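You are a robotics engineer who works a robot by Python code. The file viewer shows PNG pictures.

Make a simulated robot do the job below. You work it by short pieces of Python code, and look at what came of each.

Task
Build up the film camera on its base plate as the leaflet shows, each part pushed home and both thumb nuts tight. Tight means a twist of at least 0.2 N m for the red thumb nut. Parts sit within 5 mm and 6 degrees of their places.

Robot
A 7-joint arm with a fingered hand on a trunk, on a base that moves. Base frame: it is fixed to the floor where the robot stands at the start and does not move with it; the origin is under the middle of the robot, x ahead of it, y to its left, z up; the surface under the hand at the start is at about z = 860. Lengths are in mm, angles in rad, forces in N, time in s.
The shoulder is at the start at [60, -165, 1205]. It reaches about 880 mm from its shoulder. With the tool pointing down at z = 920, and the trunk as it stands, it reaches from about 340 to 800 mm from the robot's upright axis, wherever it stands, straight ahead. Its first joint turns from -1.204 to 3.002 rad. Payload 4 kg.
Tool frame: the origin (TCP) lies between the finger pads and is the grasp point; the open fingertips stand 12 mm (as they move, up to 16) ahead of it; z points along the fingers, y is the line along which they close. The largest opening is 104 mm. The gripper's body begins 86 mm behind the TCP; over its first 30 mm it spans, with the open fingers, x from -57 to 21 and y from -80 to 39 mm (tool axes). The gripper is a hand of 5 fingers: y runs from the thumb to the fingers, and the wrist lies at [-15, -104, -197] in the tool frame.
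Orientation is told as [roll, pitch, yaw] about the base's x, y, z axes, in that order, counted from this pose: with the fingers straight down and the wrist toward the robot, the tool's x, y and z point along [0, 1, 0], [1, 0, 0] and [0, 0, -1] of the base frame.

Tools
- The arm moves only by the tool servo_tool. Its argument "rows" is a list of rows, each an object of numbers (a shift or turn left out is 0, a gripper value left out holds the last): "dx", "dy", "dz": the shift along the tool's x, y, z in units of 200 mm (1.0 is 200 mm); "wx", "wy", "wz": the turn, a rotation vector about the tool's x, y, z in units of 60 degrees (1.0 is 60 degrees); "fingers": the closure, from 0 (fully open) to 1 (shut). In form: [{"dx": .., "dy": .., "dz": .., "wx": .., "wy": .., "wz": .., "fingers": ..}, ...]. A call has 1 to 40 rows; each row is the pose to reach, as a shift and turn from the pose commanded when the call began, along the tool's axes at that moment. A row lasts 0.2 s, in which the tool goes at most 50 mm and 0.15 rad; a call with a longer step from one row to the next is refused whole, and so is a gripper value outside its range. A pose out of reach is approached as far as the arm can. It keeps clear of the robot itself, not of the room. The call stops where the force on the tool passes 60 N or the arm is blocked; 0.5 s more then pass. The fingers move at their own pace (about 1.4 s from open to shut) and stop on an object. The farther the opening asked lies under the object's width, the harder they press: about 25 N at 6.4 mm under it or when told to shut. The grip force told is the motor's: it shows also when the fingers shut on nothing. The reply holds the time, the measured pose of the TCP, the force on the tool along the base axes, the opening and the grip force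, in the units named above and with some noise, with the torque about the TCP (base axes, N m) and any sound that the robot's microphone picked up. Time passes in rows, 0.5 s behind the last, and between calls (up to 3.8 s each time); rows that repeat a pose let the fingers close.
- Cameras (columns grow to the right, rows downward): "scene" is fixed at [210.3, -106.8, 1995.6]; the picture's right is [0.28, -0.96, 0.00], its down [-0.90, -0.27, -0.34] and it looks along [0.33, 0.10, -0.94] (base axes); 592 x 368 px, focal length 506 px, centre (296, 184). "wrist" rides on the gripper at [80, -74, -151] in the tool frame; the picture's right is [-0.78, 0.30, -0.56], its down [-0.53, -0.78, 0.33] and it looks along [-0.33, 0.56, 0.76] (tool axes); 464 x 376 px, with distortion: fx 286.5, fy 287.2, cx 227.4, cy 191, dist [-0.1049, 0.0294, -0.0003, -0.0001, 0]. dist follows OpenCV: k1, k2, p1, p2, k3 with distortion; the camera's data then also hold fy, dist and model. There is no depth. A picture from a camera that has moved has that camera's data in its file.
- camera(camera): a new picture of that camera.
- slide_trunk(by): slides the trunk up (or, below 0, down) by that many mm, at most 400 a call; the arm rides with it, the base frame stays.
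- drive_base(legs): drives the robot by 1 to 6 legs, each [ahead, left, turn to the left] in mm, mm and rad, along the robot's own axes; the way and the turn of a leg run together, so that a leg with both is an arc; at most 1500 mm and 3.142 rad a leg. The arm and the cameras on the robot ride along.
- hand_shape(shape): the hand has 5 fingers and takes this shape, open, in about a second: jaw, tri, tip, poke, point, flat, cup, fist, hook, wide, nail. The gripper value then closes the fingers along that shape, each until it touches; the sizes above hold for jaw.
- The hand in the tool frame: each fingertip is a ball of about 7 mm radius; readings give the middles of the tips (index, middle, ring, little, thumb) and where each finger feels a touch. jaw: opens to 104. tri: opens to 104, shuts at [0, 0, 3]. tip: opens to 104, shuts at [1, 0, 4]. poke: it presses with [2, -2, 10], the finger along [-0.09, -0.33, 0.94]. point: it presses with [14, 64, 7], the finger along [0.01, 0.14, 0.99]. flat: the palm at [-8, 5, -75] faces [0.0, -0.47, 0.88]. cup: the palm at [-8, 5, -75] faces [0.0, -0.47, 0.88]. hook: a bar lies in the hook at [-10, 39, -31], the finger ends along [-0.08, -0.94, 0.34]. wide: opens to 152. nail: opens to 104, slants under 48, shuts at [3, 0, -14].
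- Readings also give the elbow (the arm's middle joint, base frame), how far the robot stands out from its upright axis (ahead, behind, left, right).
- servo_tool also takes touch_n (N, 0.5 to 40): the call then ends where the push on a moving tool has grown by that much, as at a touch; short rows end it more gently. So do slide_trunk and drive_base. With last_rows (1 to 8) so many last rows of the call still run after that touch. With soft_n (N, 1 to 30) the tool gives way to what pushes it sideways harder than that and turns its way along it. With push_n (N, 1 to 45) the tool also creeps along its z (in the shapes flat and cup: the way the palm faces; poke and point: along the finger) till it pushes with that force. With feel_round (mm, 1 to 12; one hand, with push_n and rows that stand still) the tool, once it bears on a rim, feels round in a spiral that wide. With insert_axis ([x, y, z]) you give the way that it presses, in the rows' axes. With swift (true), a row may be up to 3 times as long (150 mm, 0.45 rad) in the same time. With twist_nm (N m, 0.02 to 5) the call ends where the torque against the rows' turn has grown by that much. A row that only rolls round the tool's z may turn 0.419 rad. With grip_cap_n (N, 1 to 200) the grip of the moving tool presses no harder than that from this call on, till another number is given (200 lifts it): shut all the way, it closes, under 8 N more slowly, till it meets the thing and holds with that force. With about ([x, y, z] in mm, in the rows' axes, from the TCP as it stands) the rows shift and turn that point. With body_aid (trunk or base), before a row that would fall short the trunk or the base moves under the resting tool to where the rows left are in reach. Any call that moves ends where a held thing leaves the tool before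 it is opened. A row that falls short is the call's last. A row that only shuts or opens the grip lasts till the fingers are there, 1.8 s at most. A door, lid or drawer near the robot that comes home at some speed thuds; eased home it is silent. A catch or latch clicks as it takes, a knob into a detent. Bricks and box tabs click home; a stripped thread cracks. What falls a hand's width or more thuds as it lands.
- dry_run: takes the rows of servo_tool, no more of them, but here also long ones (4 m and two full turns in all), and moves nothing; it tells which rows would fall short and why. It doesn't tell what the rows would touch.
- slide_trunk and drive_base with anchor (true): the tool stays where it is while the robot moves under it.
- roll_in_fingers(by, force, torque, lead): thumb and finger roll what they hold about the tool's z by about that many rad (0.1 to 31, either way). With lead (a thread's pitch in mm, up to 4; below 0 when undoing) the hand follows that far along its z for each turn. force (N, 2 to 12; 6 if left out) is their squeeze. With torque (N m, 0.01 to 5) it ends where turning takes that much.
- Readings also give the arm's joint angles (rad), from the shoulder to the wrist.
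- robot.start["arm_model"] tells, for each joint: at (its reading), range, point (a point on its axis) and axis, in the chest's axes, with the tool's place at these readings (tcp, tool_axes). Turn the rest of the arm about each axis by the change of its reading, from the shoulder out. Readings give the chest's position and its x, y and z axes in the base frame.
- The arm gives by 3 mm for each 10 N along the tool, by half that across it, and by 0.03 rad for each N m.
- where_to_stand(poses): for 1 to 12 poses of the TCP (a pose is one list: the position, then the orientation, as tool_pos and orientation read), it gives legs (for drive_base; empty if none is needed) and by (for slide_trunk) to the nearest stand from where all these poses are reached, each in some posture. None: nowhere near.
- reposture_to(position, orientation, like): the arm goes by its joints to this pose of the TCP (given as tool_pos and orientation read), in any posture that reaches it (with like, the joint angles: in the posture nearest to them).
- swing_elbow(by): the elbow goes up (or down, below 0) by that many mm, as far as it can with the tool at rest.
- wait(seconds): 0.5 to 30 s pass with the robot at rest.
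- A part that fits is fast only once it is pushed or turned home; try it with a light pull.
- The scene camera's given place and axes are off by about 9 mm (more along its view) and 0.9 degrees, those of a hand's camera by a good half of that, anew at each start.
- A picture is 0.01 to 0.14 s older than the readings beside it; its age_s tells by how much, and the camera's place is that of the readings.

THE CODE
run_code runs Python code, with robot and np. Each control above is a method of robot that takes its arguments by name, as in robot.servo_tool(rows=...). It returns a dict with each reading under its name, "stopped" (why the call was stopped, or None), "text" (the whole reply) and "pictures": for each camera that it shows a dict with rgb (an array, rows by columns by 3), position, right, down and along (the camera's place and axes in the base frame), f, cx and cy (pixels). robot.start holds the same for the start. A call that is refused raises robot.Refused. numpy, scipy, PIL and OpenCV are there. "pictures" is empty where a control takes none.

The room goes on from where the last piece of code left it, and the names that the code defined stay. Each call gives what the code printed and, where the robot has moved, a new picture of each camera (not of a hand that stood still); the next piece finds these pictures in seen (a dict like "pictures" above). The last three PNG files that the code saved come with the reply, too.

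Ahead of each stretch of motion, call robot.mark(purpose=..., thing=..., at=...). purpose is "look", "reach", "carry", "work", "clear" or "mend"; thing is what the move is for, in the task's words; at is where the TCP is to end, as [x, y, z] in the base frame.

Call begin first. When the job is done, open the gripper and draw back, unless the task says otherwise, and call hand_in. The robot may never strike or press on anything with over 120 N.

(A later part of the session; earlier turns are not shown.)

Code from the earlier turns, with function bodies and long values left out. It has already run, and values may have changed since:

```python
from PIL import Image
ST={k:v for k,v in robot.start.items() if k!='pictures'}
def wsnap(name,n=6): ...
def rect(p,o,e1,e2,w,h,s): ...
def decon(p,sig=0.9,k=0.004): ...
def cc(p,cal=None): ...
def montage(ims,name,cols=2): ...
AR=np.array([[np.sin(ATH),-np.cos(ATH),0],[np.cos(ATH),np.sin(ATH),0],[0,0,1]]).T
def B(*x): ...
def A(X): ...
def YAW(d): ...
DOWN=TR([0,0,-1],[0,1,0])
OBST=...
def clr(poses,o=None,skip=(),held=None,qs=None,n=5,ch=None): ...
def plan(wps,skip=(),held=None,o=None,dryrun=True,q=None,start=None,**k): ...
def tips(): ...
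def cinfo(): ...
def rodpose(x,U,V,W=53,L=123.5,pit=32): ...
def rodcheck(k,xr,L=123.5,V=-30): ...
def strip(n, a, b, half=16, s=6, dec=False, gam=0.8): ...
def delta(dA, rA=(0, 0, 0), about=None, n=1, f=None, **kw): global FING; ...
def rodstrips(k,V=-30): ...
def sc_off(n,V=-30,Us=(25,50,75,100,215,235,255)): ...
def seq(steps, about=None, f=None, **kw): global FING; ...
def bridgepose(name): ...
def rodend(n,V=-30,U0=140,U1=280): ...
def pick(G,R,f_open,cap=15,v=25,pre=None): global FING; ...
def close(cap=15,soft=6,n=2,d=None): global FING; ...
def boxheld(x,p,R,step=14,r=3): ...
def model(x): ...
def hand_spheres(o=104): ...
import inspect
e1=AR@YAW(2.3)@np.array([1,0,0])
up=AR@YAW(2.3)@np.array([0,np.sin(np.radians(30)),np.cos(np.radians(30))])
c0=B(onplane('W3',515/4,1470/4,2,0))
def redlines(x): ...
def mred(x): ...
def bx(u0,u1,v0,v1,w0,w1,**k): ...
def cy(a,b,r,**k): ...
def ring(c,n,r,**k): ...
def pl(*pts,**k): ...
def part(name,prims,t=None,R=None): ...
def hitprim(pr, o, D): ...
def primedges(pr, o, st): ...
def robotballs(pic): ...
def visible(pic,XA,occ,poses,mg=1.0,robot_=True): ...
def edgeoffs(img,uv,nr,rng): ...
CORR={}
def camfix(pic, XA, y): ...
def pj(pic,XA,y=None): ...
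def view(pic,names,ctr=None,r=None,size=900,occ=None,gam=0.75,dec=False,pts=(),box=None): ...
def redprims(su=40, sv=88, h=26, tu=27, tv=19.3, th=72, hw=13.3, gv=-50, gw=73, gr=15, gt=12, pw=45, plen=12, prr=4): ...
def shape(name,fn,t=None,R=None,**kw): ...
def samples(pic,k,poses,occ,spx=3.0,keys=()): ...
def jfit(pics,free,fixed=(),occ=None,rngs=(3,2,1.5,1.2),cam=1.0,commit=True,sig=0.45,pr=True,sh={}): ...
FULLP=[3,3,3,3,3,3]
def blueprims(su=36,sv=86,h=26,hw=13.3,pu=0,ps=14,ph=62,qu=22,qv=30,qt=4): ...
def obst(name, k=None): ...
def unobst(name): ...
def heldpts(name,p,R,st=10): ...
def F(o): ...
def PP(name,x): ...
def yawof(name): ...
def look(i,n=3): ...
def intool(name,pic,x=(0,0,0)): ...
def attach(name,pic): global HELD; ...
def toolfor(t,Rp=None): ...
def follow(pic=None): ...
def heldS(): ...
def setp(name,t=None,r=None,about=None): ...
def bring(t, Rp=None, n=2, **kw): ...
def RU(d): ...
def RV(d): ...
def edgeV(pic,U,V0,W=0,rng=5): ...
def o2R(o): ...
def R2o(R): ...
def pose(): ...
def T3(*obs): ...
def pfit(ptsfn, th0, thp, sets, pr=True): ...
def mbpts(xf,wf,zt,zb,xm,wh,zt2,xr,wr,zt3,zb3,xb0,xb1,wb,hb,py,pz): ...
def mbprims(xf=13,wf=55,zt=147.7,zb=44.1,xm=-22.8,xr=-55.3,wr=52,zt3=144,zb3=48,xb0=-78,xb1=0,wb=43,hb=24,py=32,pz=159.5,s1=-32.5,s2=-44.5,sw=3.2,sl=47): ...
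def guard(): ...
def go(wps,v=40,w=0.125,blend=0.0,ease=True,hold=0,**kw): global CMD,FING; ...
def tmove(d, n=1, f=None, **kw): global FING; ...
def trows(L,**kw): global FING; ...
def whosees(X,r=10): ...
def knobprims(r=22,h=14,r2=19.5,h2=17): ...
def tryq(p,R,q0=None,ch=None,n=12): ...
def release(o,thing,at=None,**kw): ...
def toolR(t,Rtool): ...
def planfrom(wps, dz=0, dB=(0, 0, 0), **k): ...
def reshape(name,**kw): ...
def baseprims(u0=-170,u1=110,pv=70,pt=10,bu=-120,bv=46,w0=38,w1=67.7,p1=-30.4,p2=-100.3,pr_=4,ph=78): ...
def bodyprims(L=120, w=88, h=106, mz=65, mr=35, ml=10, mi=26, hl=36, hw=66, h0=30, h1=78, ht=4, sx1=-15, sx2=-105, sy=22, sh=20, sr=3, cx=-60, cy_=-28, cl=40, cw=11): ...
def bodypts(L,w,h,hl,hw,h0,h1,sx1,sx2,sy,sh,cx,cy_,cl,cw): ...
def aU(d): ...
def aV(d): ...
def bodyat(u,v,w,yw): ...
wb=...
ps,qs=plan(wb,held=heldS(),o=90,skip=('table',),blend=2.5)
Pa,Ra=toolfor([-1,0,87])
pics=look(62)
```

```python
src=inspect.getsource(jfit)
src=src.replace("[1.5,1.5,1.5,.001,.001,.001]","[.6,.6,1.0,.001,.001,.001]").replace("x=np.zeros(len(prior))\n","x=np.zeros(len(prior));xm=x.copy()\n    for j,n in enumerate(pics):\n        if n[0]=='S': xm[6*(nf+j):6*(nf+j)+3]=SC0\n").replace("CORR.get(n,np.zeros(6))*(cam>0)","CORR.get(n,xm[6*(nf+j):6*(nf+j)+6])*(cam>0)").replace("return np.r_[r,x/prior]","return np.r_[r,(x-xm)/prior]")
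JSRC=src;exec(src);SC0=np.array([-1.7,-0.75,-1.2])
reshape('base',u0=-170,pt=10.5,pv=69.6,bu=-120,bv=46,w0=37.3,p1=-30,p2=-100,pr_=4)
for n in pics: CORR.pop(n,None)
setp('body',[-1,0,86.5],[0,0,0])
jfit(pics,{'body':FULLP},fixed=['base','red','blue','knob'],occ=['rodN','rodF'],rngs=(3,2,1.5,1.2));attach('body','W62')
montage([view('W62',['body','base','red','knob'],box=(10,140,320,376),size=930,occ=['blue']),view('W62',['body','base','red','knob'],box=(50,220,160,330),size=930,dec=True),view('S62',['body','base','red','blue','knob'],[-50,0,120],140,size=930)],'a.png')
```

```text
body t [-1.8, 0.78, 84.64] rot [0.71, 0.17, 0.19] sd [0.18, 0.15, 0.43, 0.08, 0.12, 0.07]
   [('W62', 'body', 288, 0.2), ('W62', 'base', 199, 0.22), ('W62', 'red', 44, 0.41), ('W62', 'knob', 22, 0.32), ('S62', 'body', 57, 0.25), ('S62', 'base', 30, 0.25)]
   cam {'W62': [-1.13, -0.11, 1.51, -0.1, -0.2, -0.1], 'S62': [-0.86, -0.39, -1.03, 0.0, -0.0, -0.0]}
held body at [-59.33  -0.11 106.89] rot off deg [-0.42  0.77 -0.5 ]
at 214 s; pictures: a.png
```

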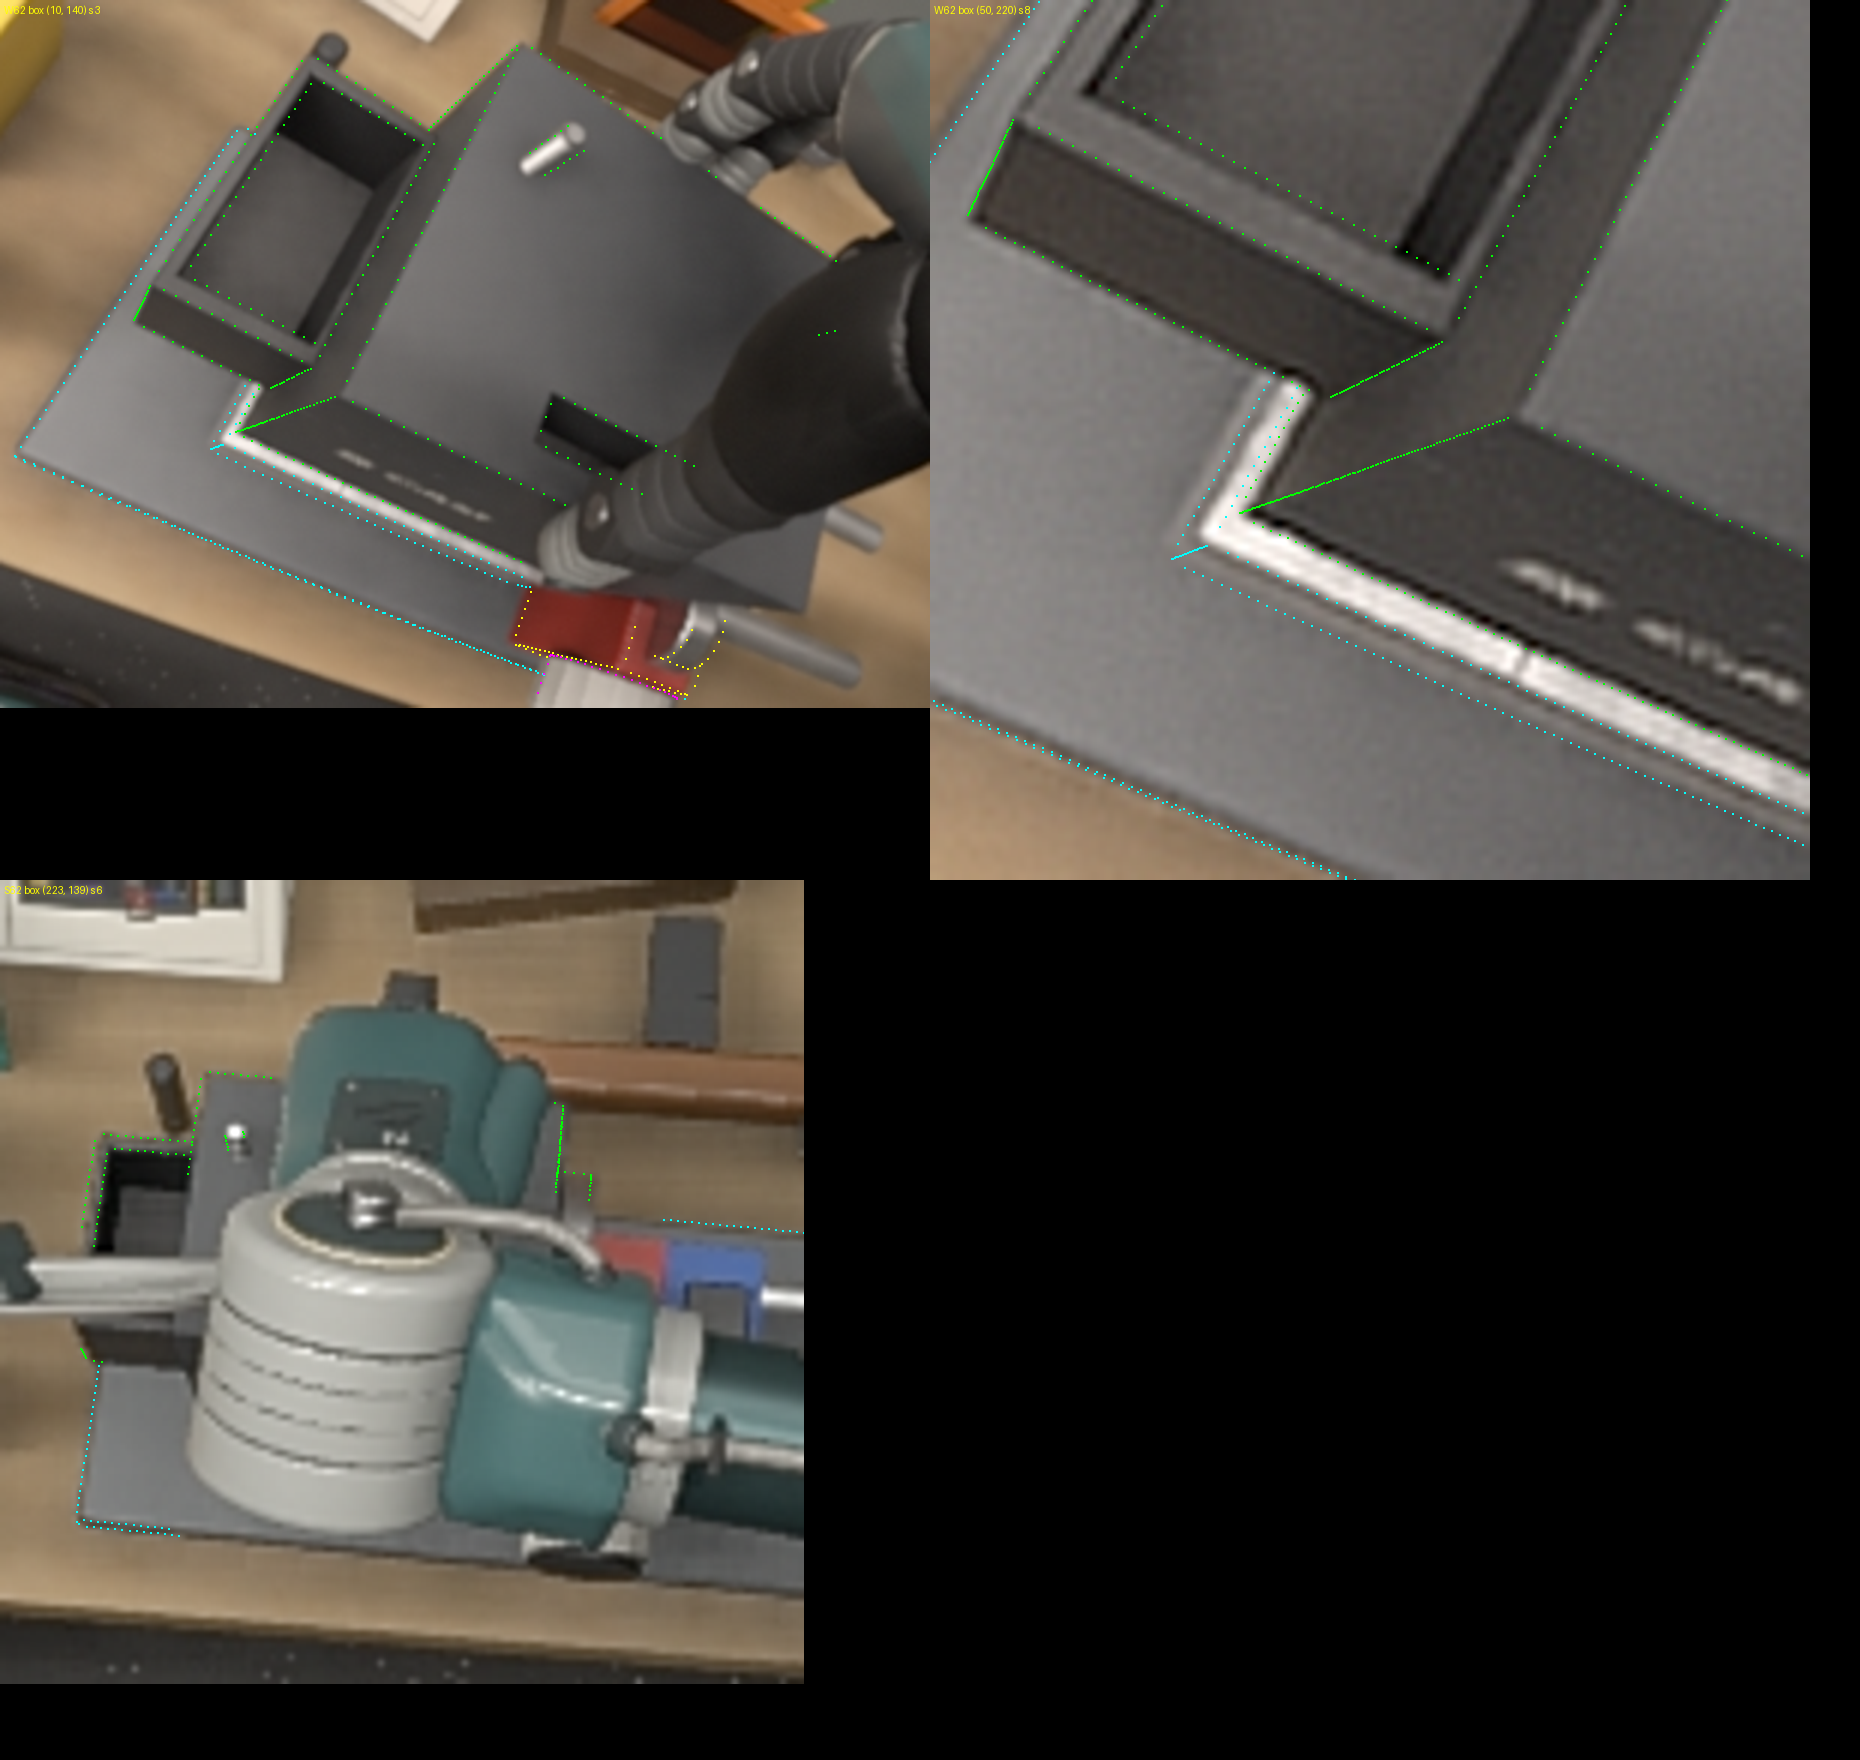

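```python
c=PP('body',[-60,0,0]);r_=[-0.5,-0.1,-0.2];d0=np.array([1.1,-0.6,0])
robot.mark(purpose='carry',thing='camera body',at=toolfor([0,0,67.7])[0].round().tolist())
r=seq([(d0+[0,0,-z],r_) for z in(1,4,7,10,13,16,19,22,25)],about=c,touch_n=7);cinfo();print(ST.get('heard'))
pics=look(63,2);follow('W63')
jfit(pics,{'body':FULLP},fixed=['base','red','blue','knob'],occ=['rodN','rodF'],rngs=(3,2,1.5,1.2));attach('body','W63')
montage([view('W63',['body','base','red','knob'],box=(10,140,320,376),size=930,occ=['blue']),view('W63',['body','base','red','knob'],box=(50,220,160,330),size=930,dec=True)],'a.png')
```

```text
t 216.5 pos [508.3, 20.8, 1038.1] ori [-1.15  0.11 10.89] F [-0.5, 1.7, -10.1] T [0.03, 0.01, 0.04] open 89.2 grip 24.9 | stop: stopped in row 9: the force on the tool changed by as much as was asked; the commanded pose now lies on the row's line, as far along as the tool got {'stopped in row 9': "the force on the tool changed by as much as was asked; the commanded pose now lies on the row's line, as far along as the tool got"}
  moved [  1.73  -0.   -15.76] [-0.38 -0.42 -0.02] nowA [-60.94   0.1  176.82] FA [ -1.76  -0.16 -10.1 ] TA [-0.0, 0.03, 0.04]
  tips [[8.3, 47.5, 5.1], [-8.7, 47.3, 3.9], [0.8, -53.3, 4.2]] touch [[9.0, 43.6, 5.1], [-8.8, 42.8, 3.9], None, None, [0.0, -46.1, -0.8]] dz [0.0, 0.0, None, None, -5.0]
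None
body t [-0.82, -1.25, 70.12] rot [-0.06, 0.22, -0.14] sd [0.16, 0.16, 0.39, 0.09, 0.12, 0.07]
   [('W63', 'body', 296, 0.18), ('W63', 'base', 209, 0.24), ('W63', 'red', 26, 0.22), ('W63', 'knob', 15, 0.56), ('S63', 'body', 58, 0.2), ('S63', 'base', 35, 0.17), ('S63', 'blue', 5, 0.68)]
   cam {'W63': [0.06, -0.52, -0.08, 0.1, 0.07, -0.13], 'S63': [-1.59, -0.28, -0.94, 0.0, -0.0, -0.0]}
held body at [-57.72  -0.94 108.1 ] rot off deg [-0.23  1.52 -0.15]
at 217 s; pictures: scene, wrist, a.png
```

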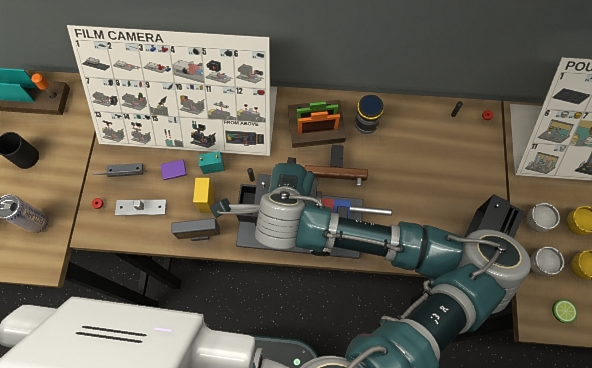

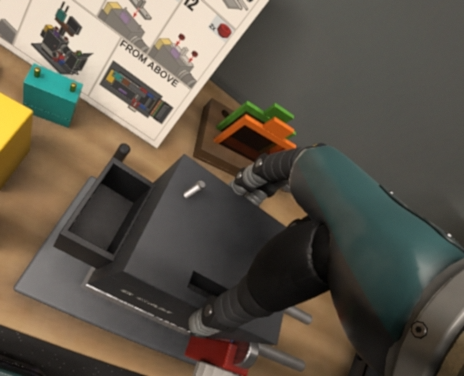

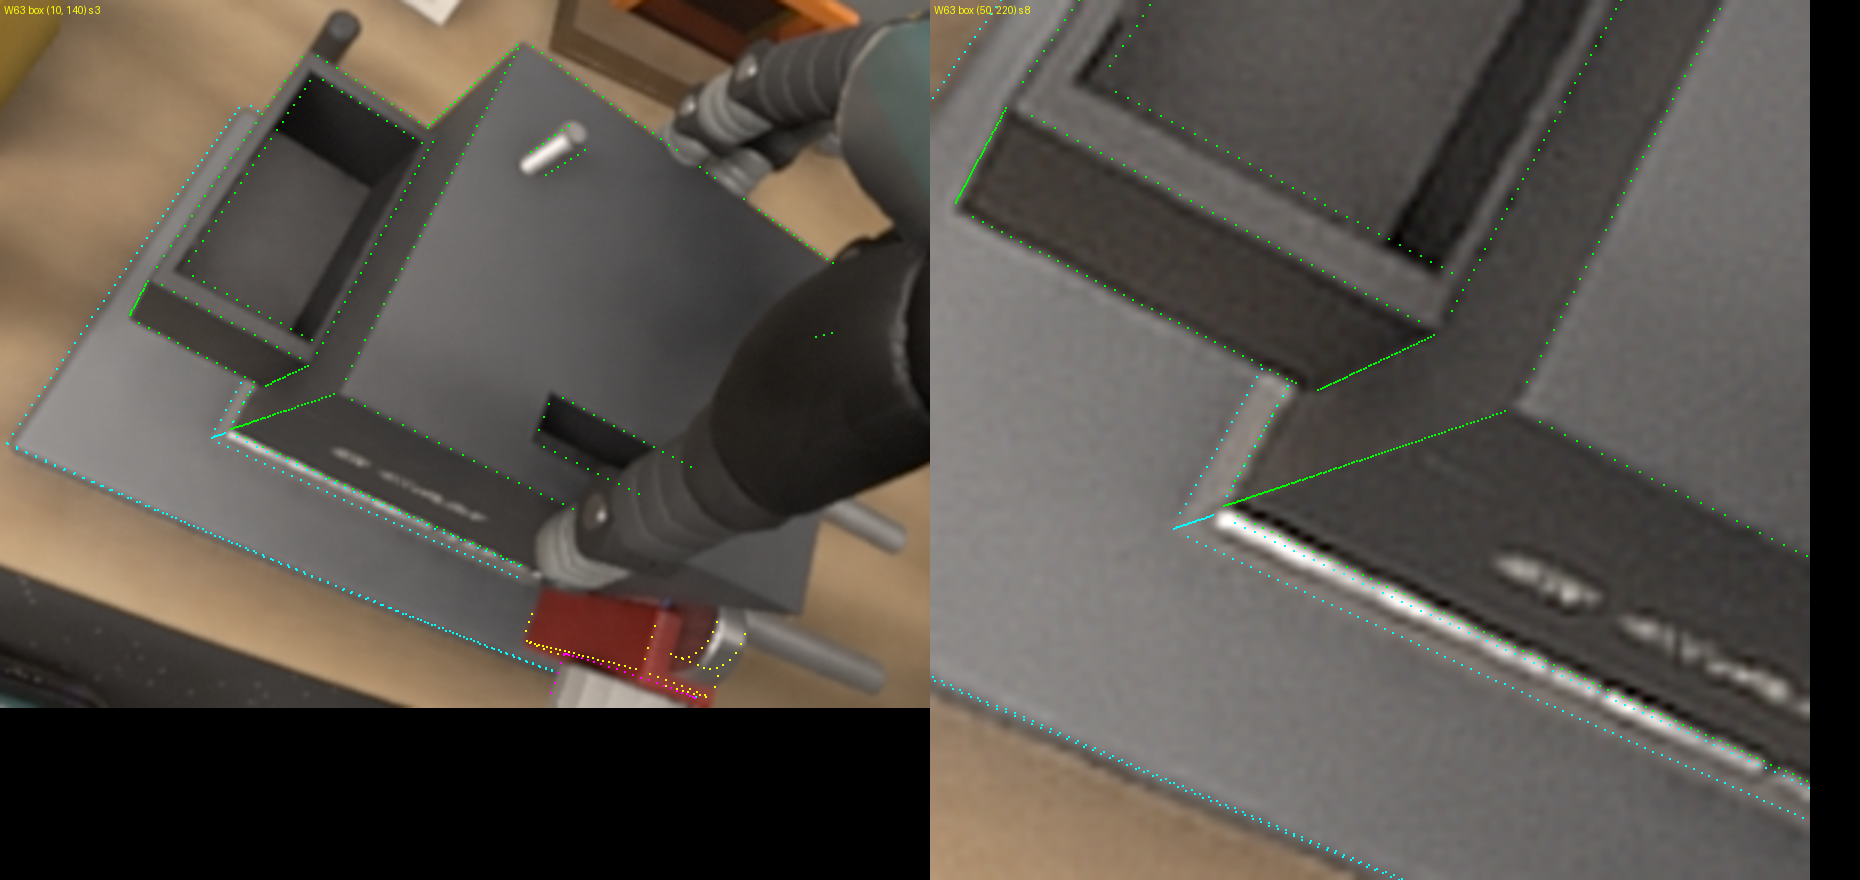

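```python
robot.mark(purpose='work',thing='camera body',at=toolfor([0,0,67.7])[0].round().tolist())
r=seq([([-0.5,0,-z],[0,0,0]) for z in(2,4,6,8,10,12,14)]+[([-0.5,0,-14],[0,0,0])]*2,touch_n=22);cinfo();print(ST.get('heard'))
pics=look(64,2);follow('W64');setp('body',[-0.5,-0.5,68],[0,0,0])
jfit(pics,{'body':FULLP},fixed=['base','red','blue','knob'],occ=['rodN','rodF'],rngs=(3,2,1.5,1.2));attach('body','W64')
montage([view('W64',['body','base','red','knob'],box=(10,140,320,376),size=930,occ=['blue']),view('W64',['body','base','red','knob'],box=(50,220,160,330),size=930,dec=True)],'a.png')
```

```text
t 218.4 pos [508.5, 21.6, 1037.7] ori [-1.15  0.   10.89] F [-0.9, 0.2, -4.5] T [0.02, 0.04, 0.02] open 88.0 grip 25.1 | stop: stopped in row 7: the force on the tool changed by as much as was asked; the commanded pose now lies on the row's line, as far along as the tool got {'heard': 'snap', 'stopped in row 7': "the force on the tool changed by as much as was asked; the commanded pose now lies on the row's line, as far along as the tool got"}
  moved [-1.08 -0.05 -0.44] [ 0.04  0.06 -0.02] nowA [-62.02   0.05 176.38] FA [-0.37 -0.84 -4.5 ] TA [-0.04, 0.03, 0.02]
  tips [[8.7, 46.6, 5.5], [-9.1, 45.5, 4.1], [-0.5, -53.6, 3.2]] touch [[8.7, 41.8, 4.8], [-9.1, 42.1, 4.0], None, None, [0.1, -48.5, -2.5]] dz [-0.7, -0.1, None, None, -5.7]
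snap
body t [-1.31, -1.48, 70.12] rot [0.18, 0.33, -0.11] sd [0.17, 0.16, 0.43, 0.09, 0.12, 0.07]
   [('W64', 'body', 292, 0.18), ('W64', 'base', 200, 0.23), ('W64', 'red', 28, 0.27), ('W64', 'knob', 11, 0.55), ('S64', 'body', 64, 0.28), ('S64', 'base', 34, 0.18), ('S64', 'red', 1, 0.53), ('S64', 'blue', 5, 0.76)]
   cam {'W64': [-0.6, -0.31, -0.02, -0.14, 0.07, -0.12], 'S64': [-1.49, -0.35, -0.95, 0.0, -0.0, -0.0]}
held body at [-57.8   -2.1  107.86] rot off deg [-0.19  1.56 -0.21]
at 218 s; pictures: scene, wrist, a.png
```

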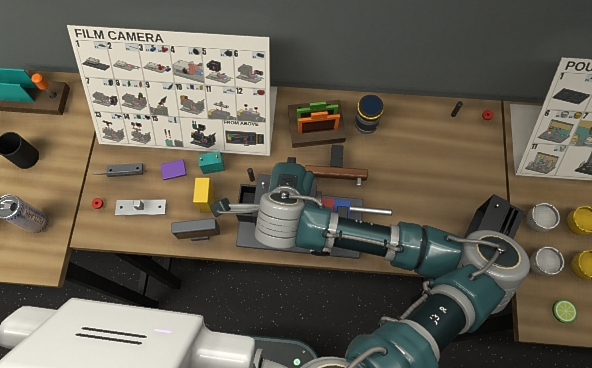

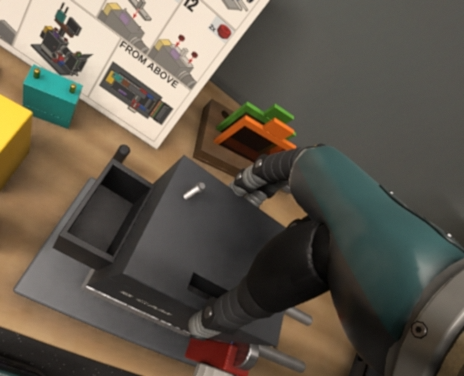

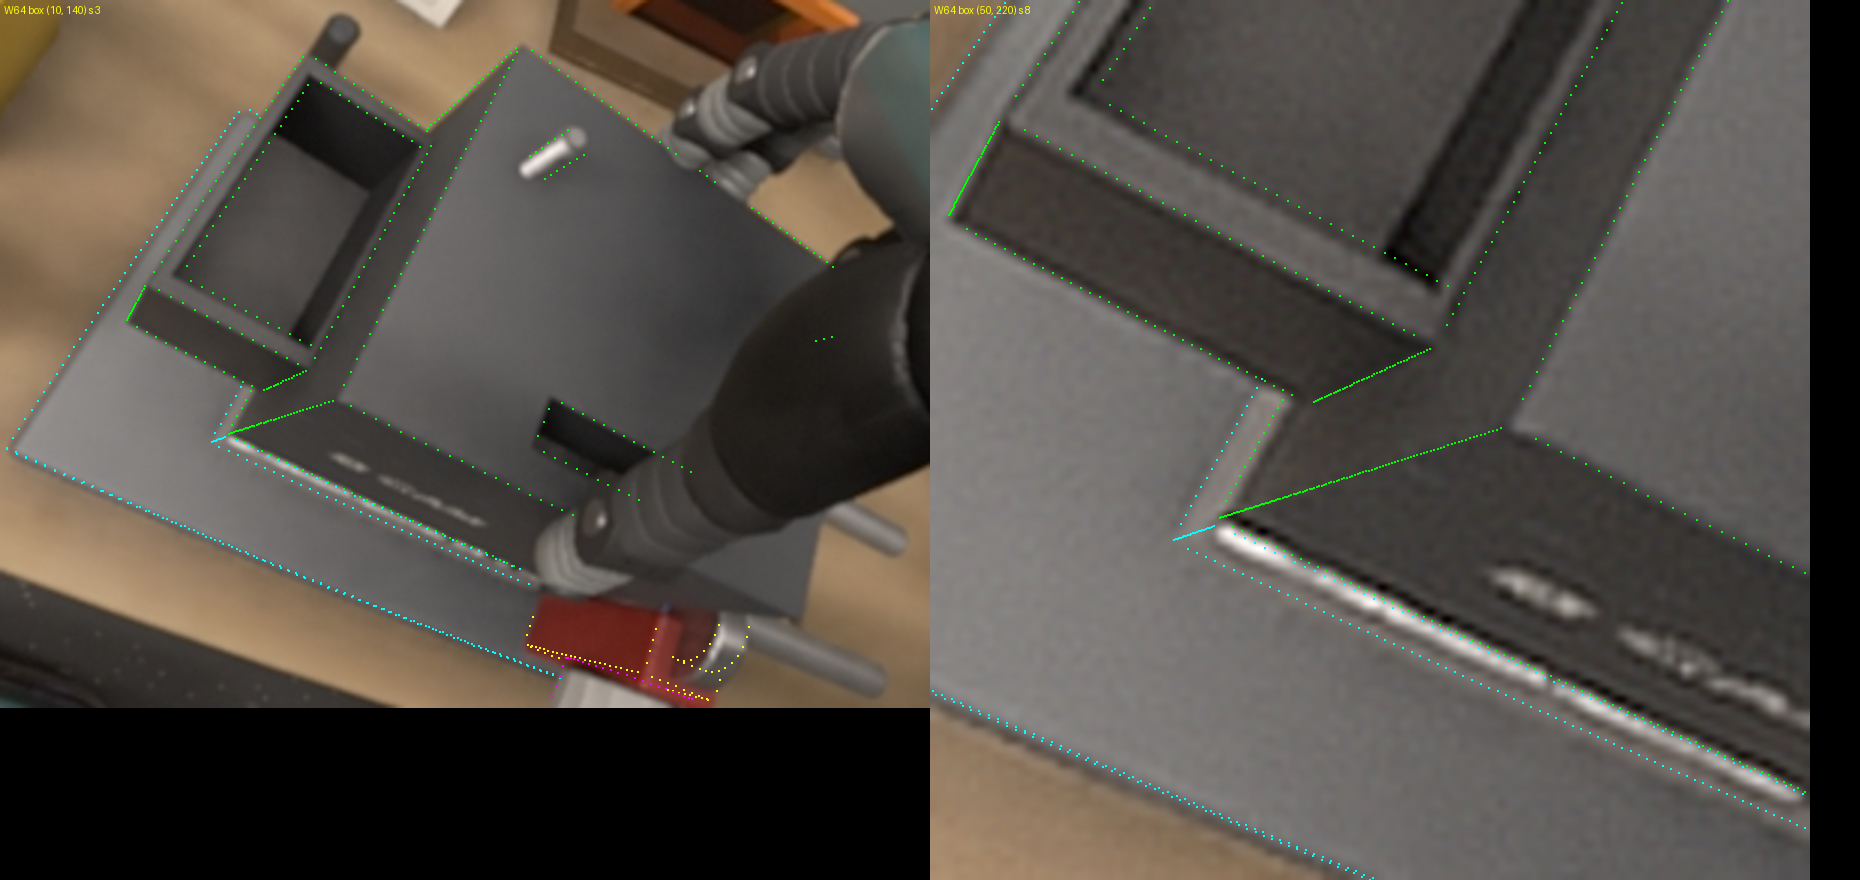

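```python
ws=whosees([104.6,262,55],25);print(ws)
ims=[view(n,[],[104.6,262,55],72,size=640,gam=.6) for n in ['W49','W40','W53','W37','W52','S59']]
montage(ims,'a.png',3)
p=decon(cc('W3'),0.85,0.006)
im=rect(p,c0-e1*75+up*245,e1,-up,75,75,12);im2=rect(p,c0-e1*150+up*175,e1,-up,150,75,8)
montage([Image.fromarray(np.clip(im*1.1,0,255).astype(np.uint8)),view('W49',[],box=(0,50,160,260),size=900,gam=.6)],'b.png')
```

```text
[('W50', 128), ('W49', 153), ('W52', 373), ('W37', 380), ('W38', 383), ('W39', 396), ('W53', 396), ('W20', 397), ('W21', 398), ('W40', 398), ('W15', 403), ('W16', 403), ('W17', 406), ('W14', 442), ('W26', 446), ('W29', 446), ('W30', 446), ('W28', 447), ('W27', 448), ('W25', 449), ('W31', 467), ('W58', 494), ('W2', 501), ('W1', 516), ('W57', 516), ('W0', 583), ('W34', 607)]
at 218 s; pictures: a.png, b.png
```

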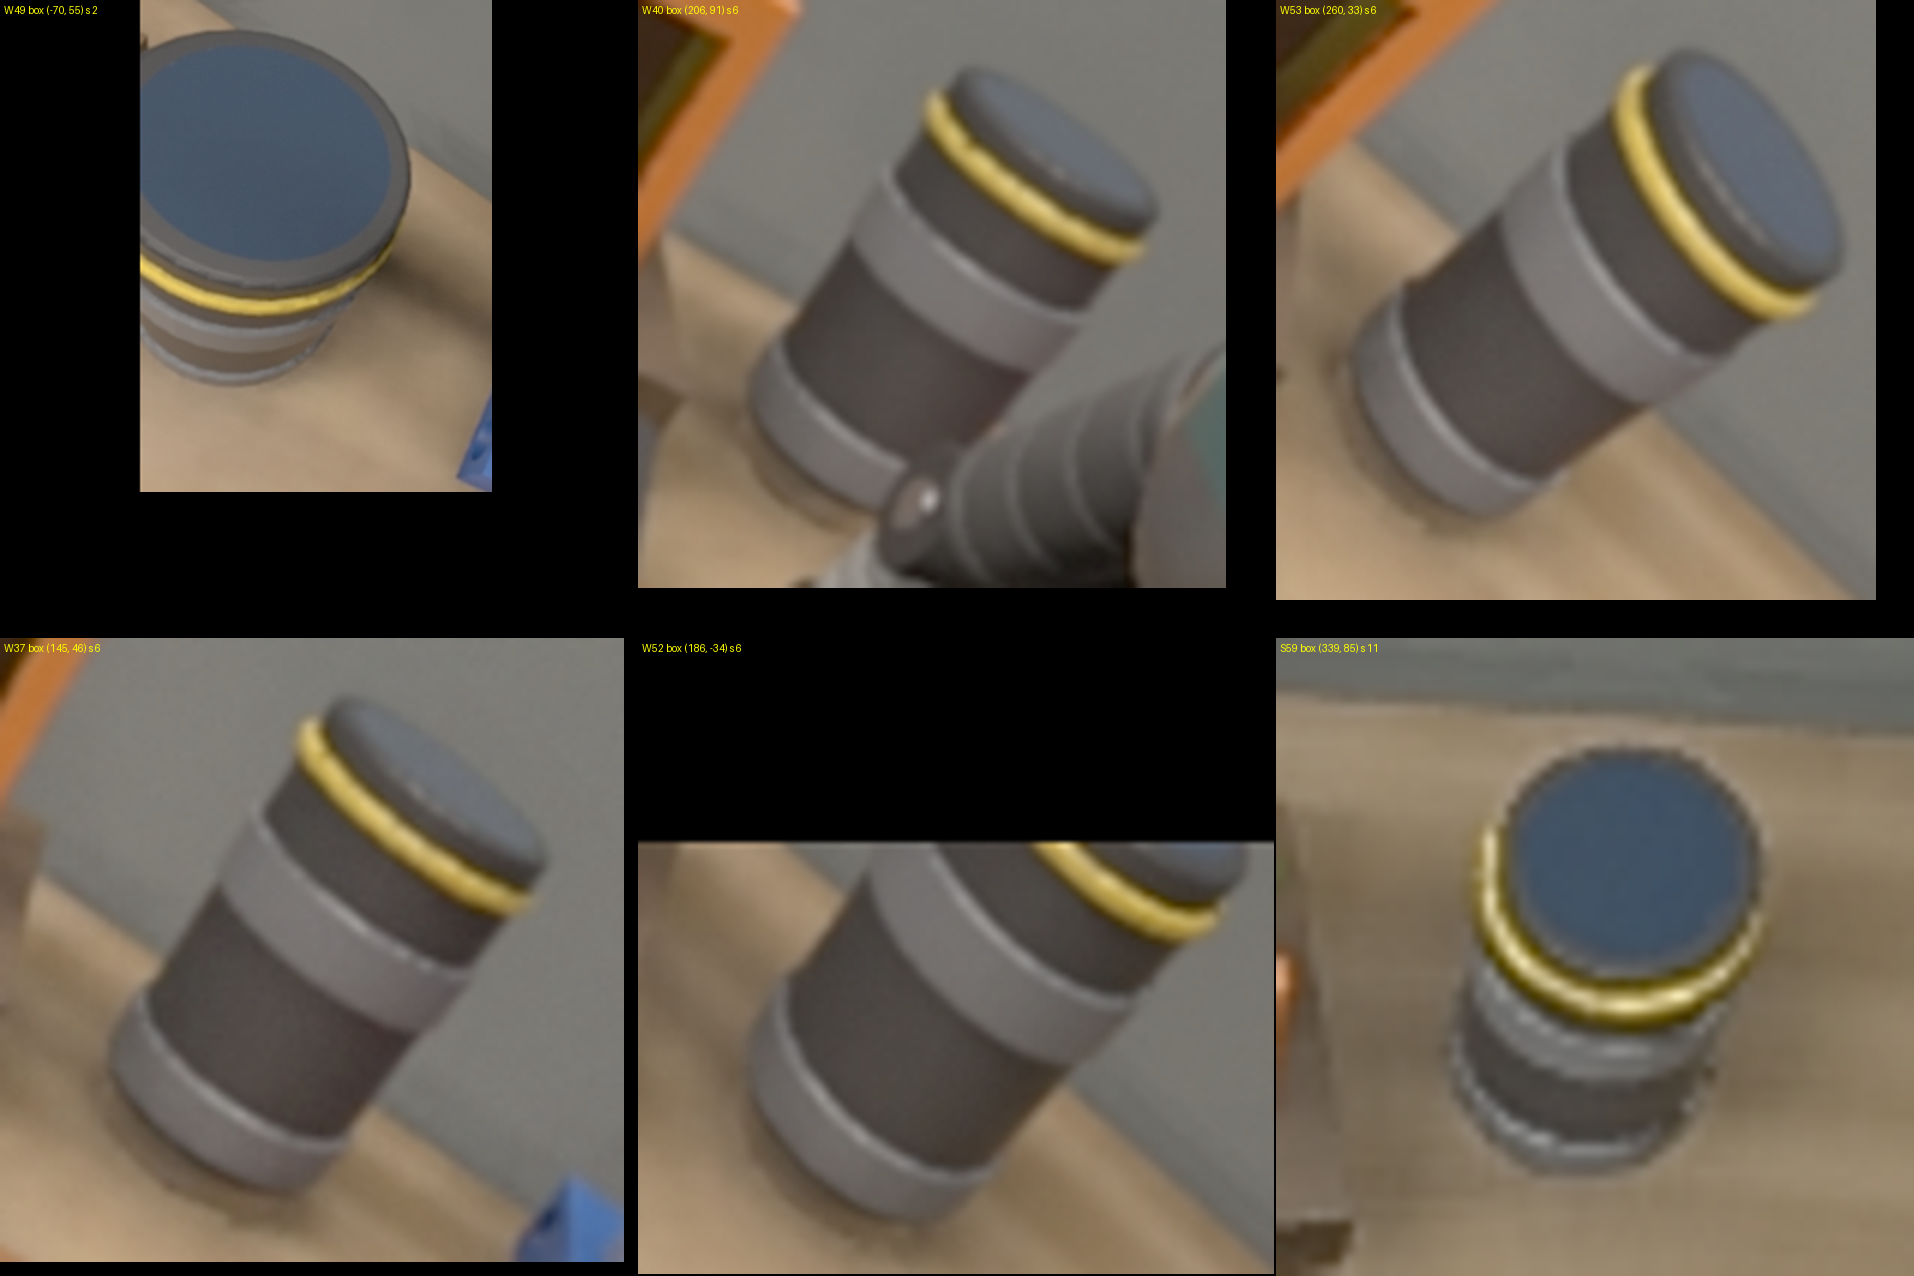

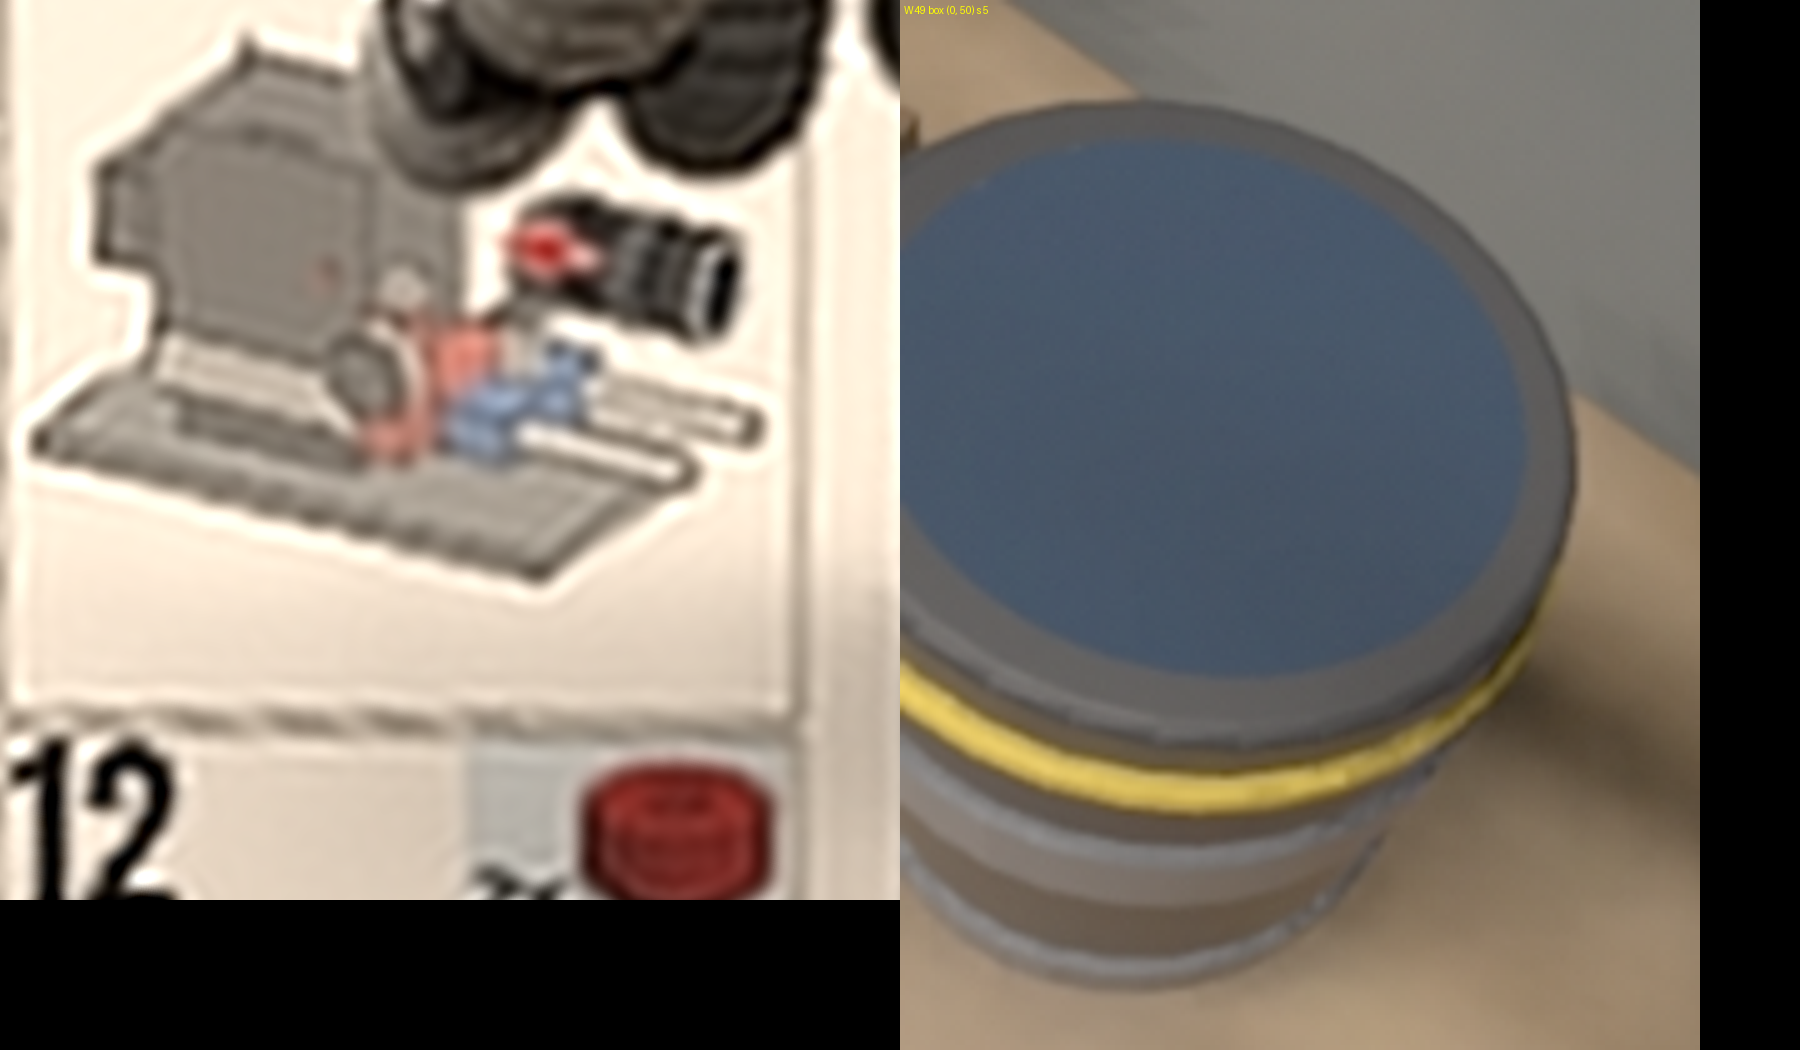

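```python
def lensprims(r=27,L=106,rs=23,s=12,a0=14,a1=28,ra=29,b0=64,b1=78,rb=28,y0=95,y1=100,ry=28,rg=23):
    Z=lambda z:[0,0,z]
    return [cy(Z(0),Z(s),rs,ends='a',wt=.4),cy(Z(s),Z(L),r,ends='b'),cy(Z(a0),Z(a1),ra),cy(Z(b0),Z(b1),rb),cy(Z(y0),Z(y1),ry),ring(Z(L),[0,0,1],rg)]
shape('lens',lensprims,[104.6,260,0],0)
LP=['W49','W50','W53','W37','W39','W52','S59','W15']
ims=[view(n,['lens'],[104.6,262,55],72,size=640,gam=.6) for n in ['W53','W37','S59']]
for it in range(2): jfit(LP,{'lens':[3,3,.01,.01,.01,.01]},sh={'lens':dict(r=1,L=2,rs=2,a0=3,a1=3,ra=1,b0=3,b1=3,rb=1,y0=2,y1=2,ry=1,rg=2)},rngs=(3,2,1.5,1.2),pr=it==1)
montage(ims+[view(n,['lens'],[104.6,262,55],72,size=640,gam=.6) for n in ['W53','W37','W49']],'a.png',3)
```

```text
lens t [105.59, 260.51, -0.0] rot [0.0, 0.0, 0.0] sd [0.37, 0.48, 0.01, 0.01, 0.01, 0.01]
  shape lens {'r': (27.3, 0.1), 'L': (105.1, 0.3), 'rs': (21.5, 0.4), 'a0': (14.9, 0.4), 'a1': (29.3, 0.3), 'ra': (28.7, 0.1), 'b0': (61.1, 0.3), 'b1': (77.7, 0.3), 'rb': (28.6, 0.1), 'y0': (97.1, 0.3), 'y1': (97.1, 0.3), 'ry': (27.4, 0.1), 'rg': (23.5, 0.1)}
   [('W49', 'lens', 200, 0.36), ('W50', 'lens', 257, 0.25), ('W53', 'lens', 234, 0.16), ('W37', 'lens', 245, 0.16), ('W39', 'lens', 234, 0.18), ('W52', 'lens', 120, 0.13), ('S59', 'lens', 132, 0.2), ('W15', 'lens', 128, 0.11)]
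   cam {'W49': [1.41, -0.88, 1.77, 0.02, 0.35, -0.05], 'W50': [-0.51, -0.29, -0.66, 0.52, -0.09, 0.04], 'W53': [-0.25, 0.35, -0.19, -0.12, 0.06, 0.15], 'W37': [-0.02, -0.26, -0.13, -0.14, 0.11, 0.0], 'W39': [-0.29, -0.03, -0.24, -0.14, 0.05, 0.12], 'W52': [0.03, -0.27, -1.16, -0.38, 0.14, -0.02], 'S59': [-1.66, -0.05, -0.25, 0.0, -0.0, 0.0], 'W15': [-0.43, 0.11, -0.18, -0.03, 0.16, 0.18]}
at 218 s; pictures: a.png
```

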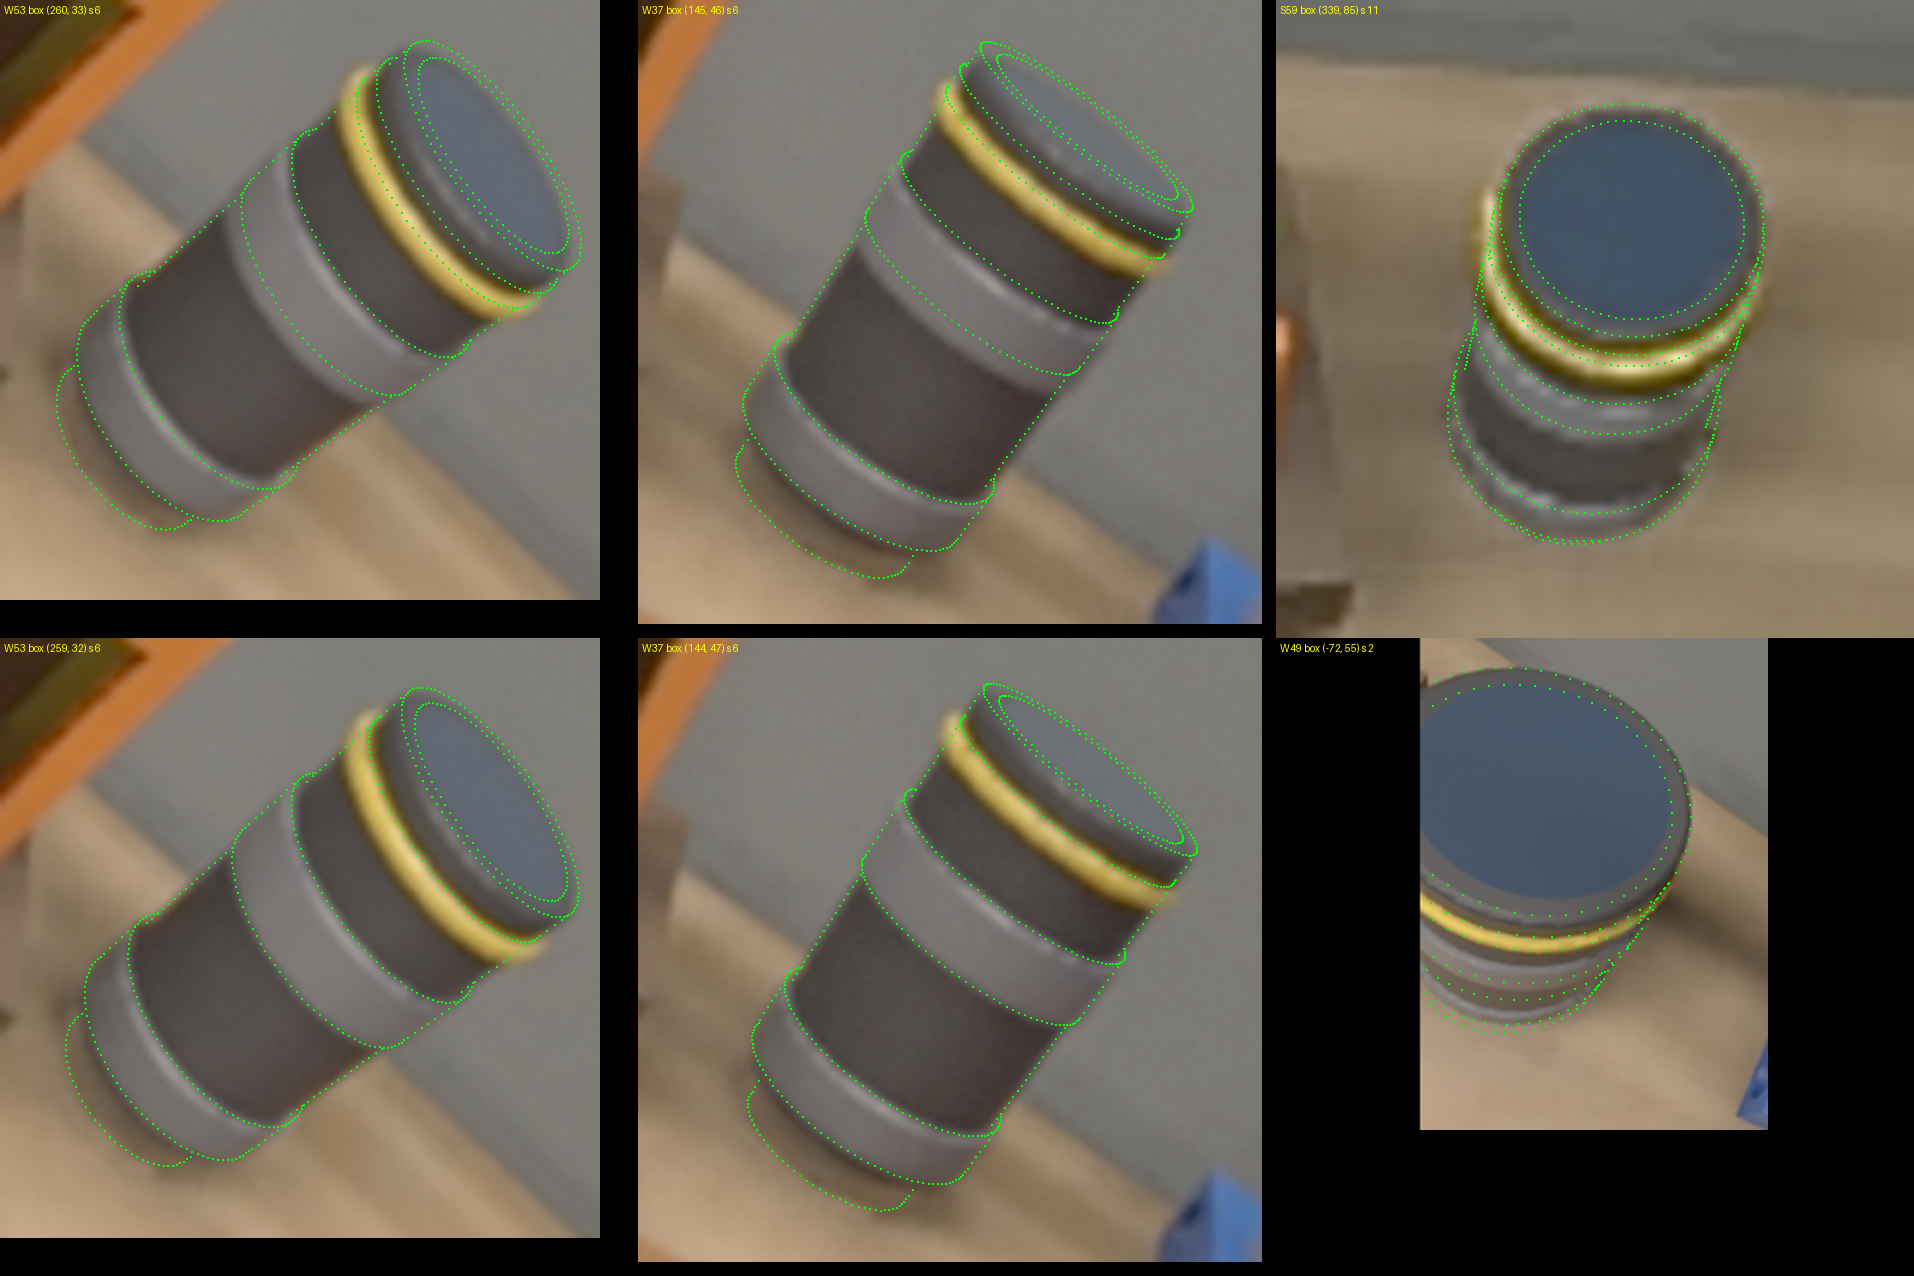

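```python
reshape('lens',y0=92,y1=97,ry=28.6,rs=22.5,L=104.6)
OBST.pop('lens',None);OBST.pop('pins',None);obst('lens');setp('body',[0,0,68.3],[0,0,0]);obst('body');HELD=None
pn,Rn=pose();an=A(pn);BETA=18
Rg=RU(BETA)@YAW(-90)@DOWN;zg=AR.T@Rg[:,2];g=PP('lens',[0,0,85])-zg*3.5;print(g,zg)
w1=[(B(an+[0,0,28]),Rn,F(104),25),(B(an+[10,40,55]),Rn,F(100)),(B(85,205,185),RU(BETA)@YAW(-70)@DOWN,F(78)),(B(g+[0,-3,60]),Rg,F(74)),(B(g+[0,0,34]),Rg,F(74),22)]
FING=F(104);ps,qs=plan(w1+[(B(g),Rg,F(74),15)]);FING=1.0
clr(ps[3:],qs=qs[3:],n=8)
Rl=RV(90)@Rg;tl_=np.array([0,0,137.])+[85,0,0]-(AR.T@Rl[:,2])*3.5
ps2,qs2=plan([(B(g+[0,0,30]),Rg,1.0),(B(135,170,190),RV(20)@Rg,1.0),(B(tl_+[40,30,45]),RV(80)@Rg,1.0),(B(tl_+[18,0,0]),Rl,1.0),(B(tl_),Rl,1.0)],start=(B(g),Rg),q=qs[-1],o=56,skip=[k for k in OBST if k.startswith('lens')]);print(np.round(qs2[::3],2))
```

```text
[105.59 259.43  88.33] [-0.    0.31 -0.95]
rows 21 err 0.0 q [0.96, 0.39, -1.14, 0.99, 0.31, -1.54, 2.29] margin [1.89, 0.79, 1.15, 0.2, 2.29, 0.28, 0.71] elbowA [147.56 -93.82 335.21]
clear: [('body#0', 7, 'row0', 's17'), ('lens#4', 7, 'row19', 's0'), ('lens#3', 8, 'row20', 's5'), ('lens#1', 8, 'row18', 's17'), ('body#5', 16, 'row5', 's17')]
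every row is in reach

clear: [('lens#4', 7, 'row16', 's0'), ('lens#3', 8, 'row17', 's5'), ('lens#1', 8, 'row15', 's17'), ('body#5', 16, 'row2', 's17'), ('green', 19, 'row16', 's18'), ('orange', 19, 'row17', 's19'), ('body#0', 23, 'row3', 's17'), ('wall', 38, 'row15', 's26')]
rows 16 err 0.0 q [-0.14, 1.14, -0.32, 1.73, 2.05, -0.87, 1.64] margin [1.01, 0.8, 1.44, 0.7, 0.79, 0.31, 0.69] elbowA [ 344.56 -364.    362.66]
clear: [('blue#2', 4, 'row15', 's5'), ('blue#1', 9, 'row15', 's5'), ('rodN', 21, 'row15', 's7'), ('green', 26, 'row0', 's18'), ('orange', 27, 'row0', 's18')]
[[ 0.97  0.4  -1.13  1.03  0.32 -1.57  2.28]
 [ 0.87  0.74 -0.91  1.57  0.61 -1.7   2.29]
 [ 0.66  0.97 -0.7   1.76  0.97 -1.51  2.31]
 [ 0.37  1.16 -0.52  1.81  1.38 -1.19  2.19]
 [ 0.01  1.28 -0.35  1.77  1.91 -0.93  1.84]
 [-0.14  1.14 -0.32  1.73  2.05 -0.87  1.64]]
at 218 s; pictures: scene, wrist
```

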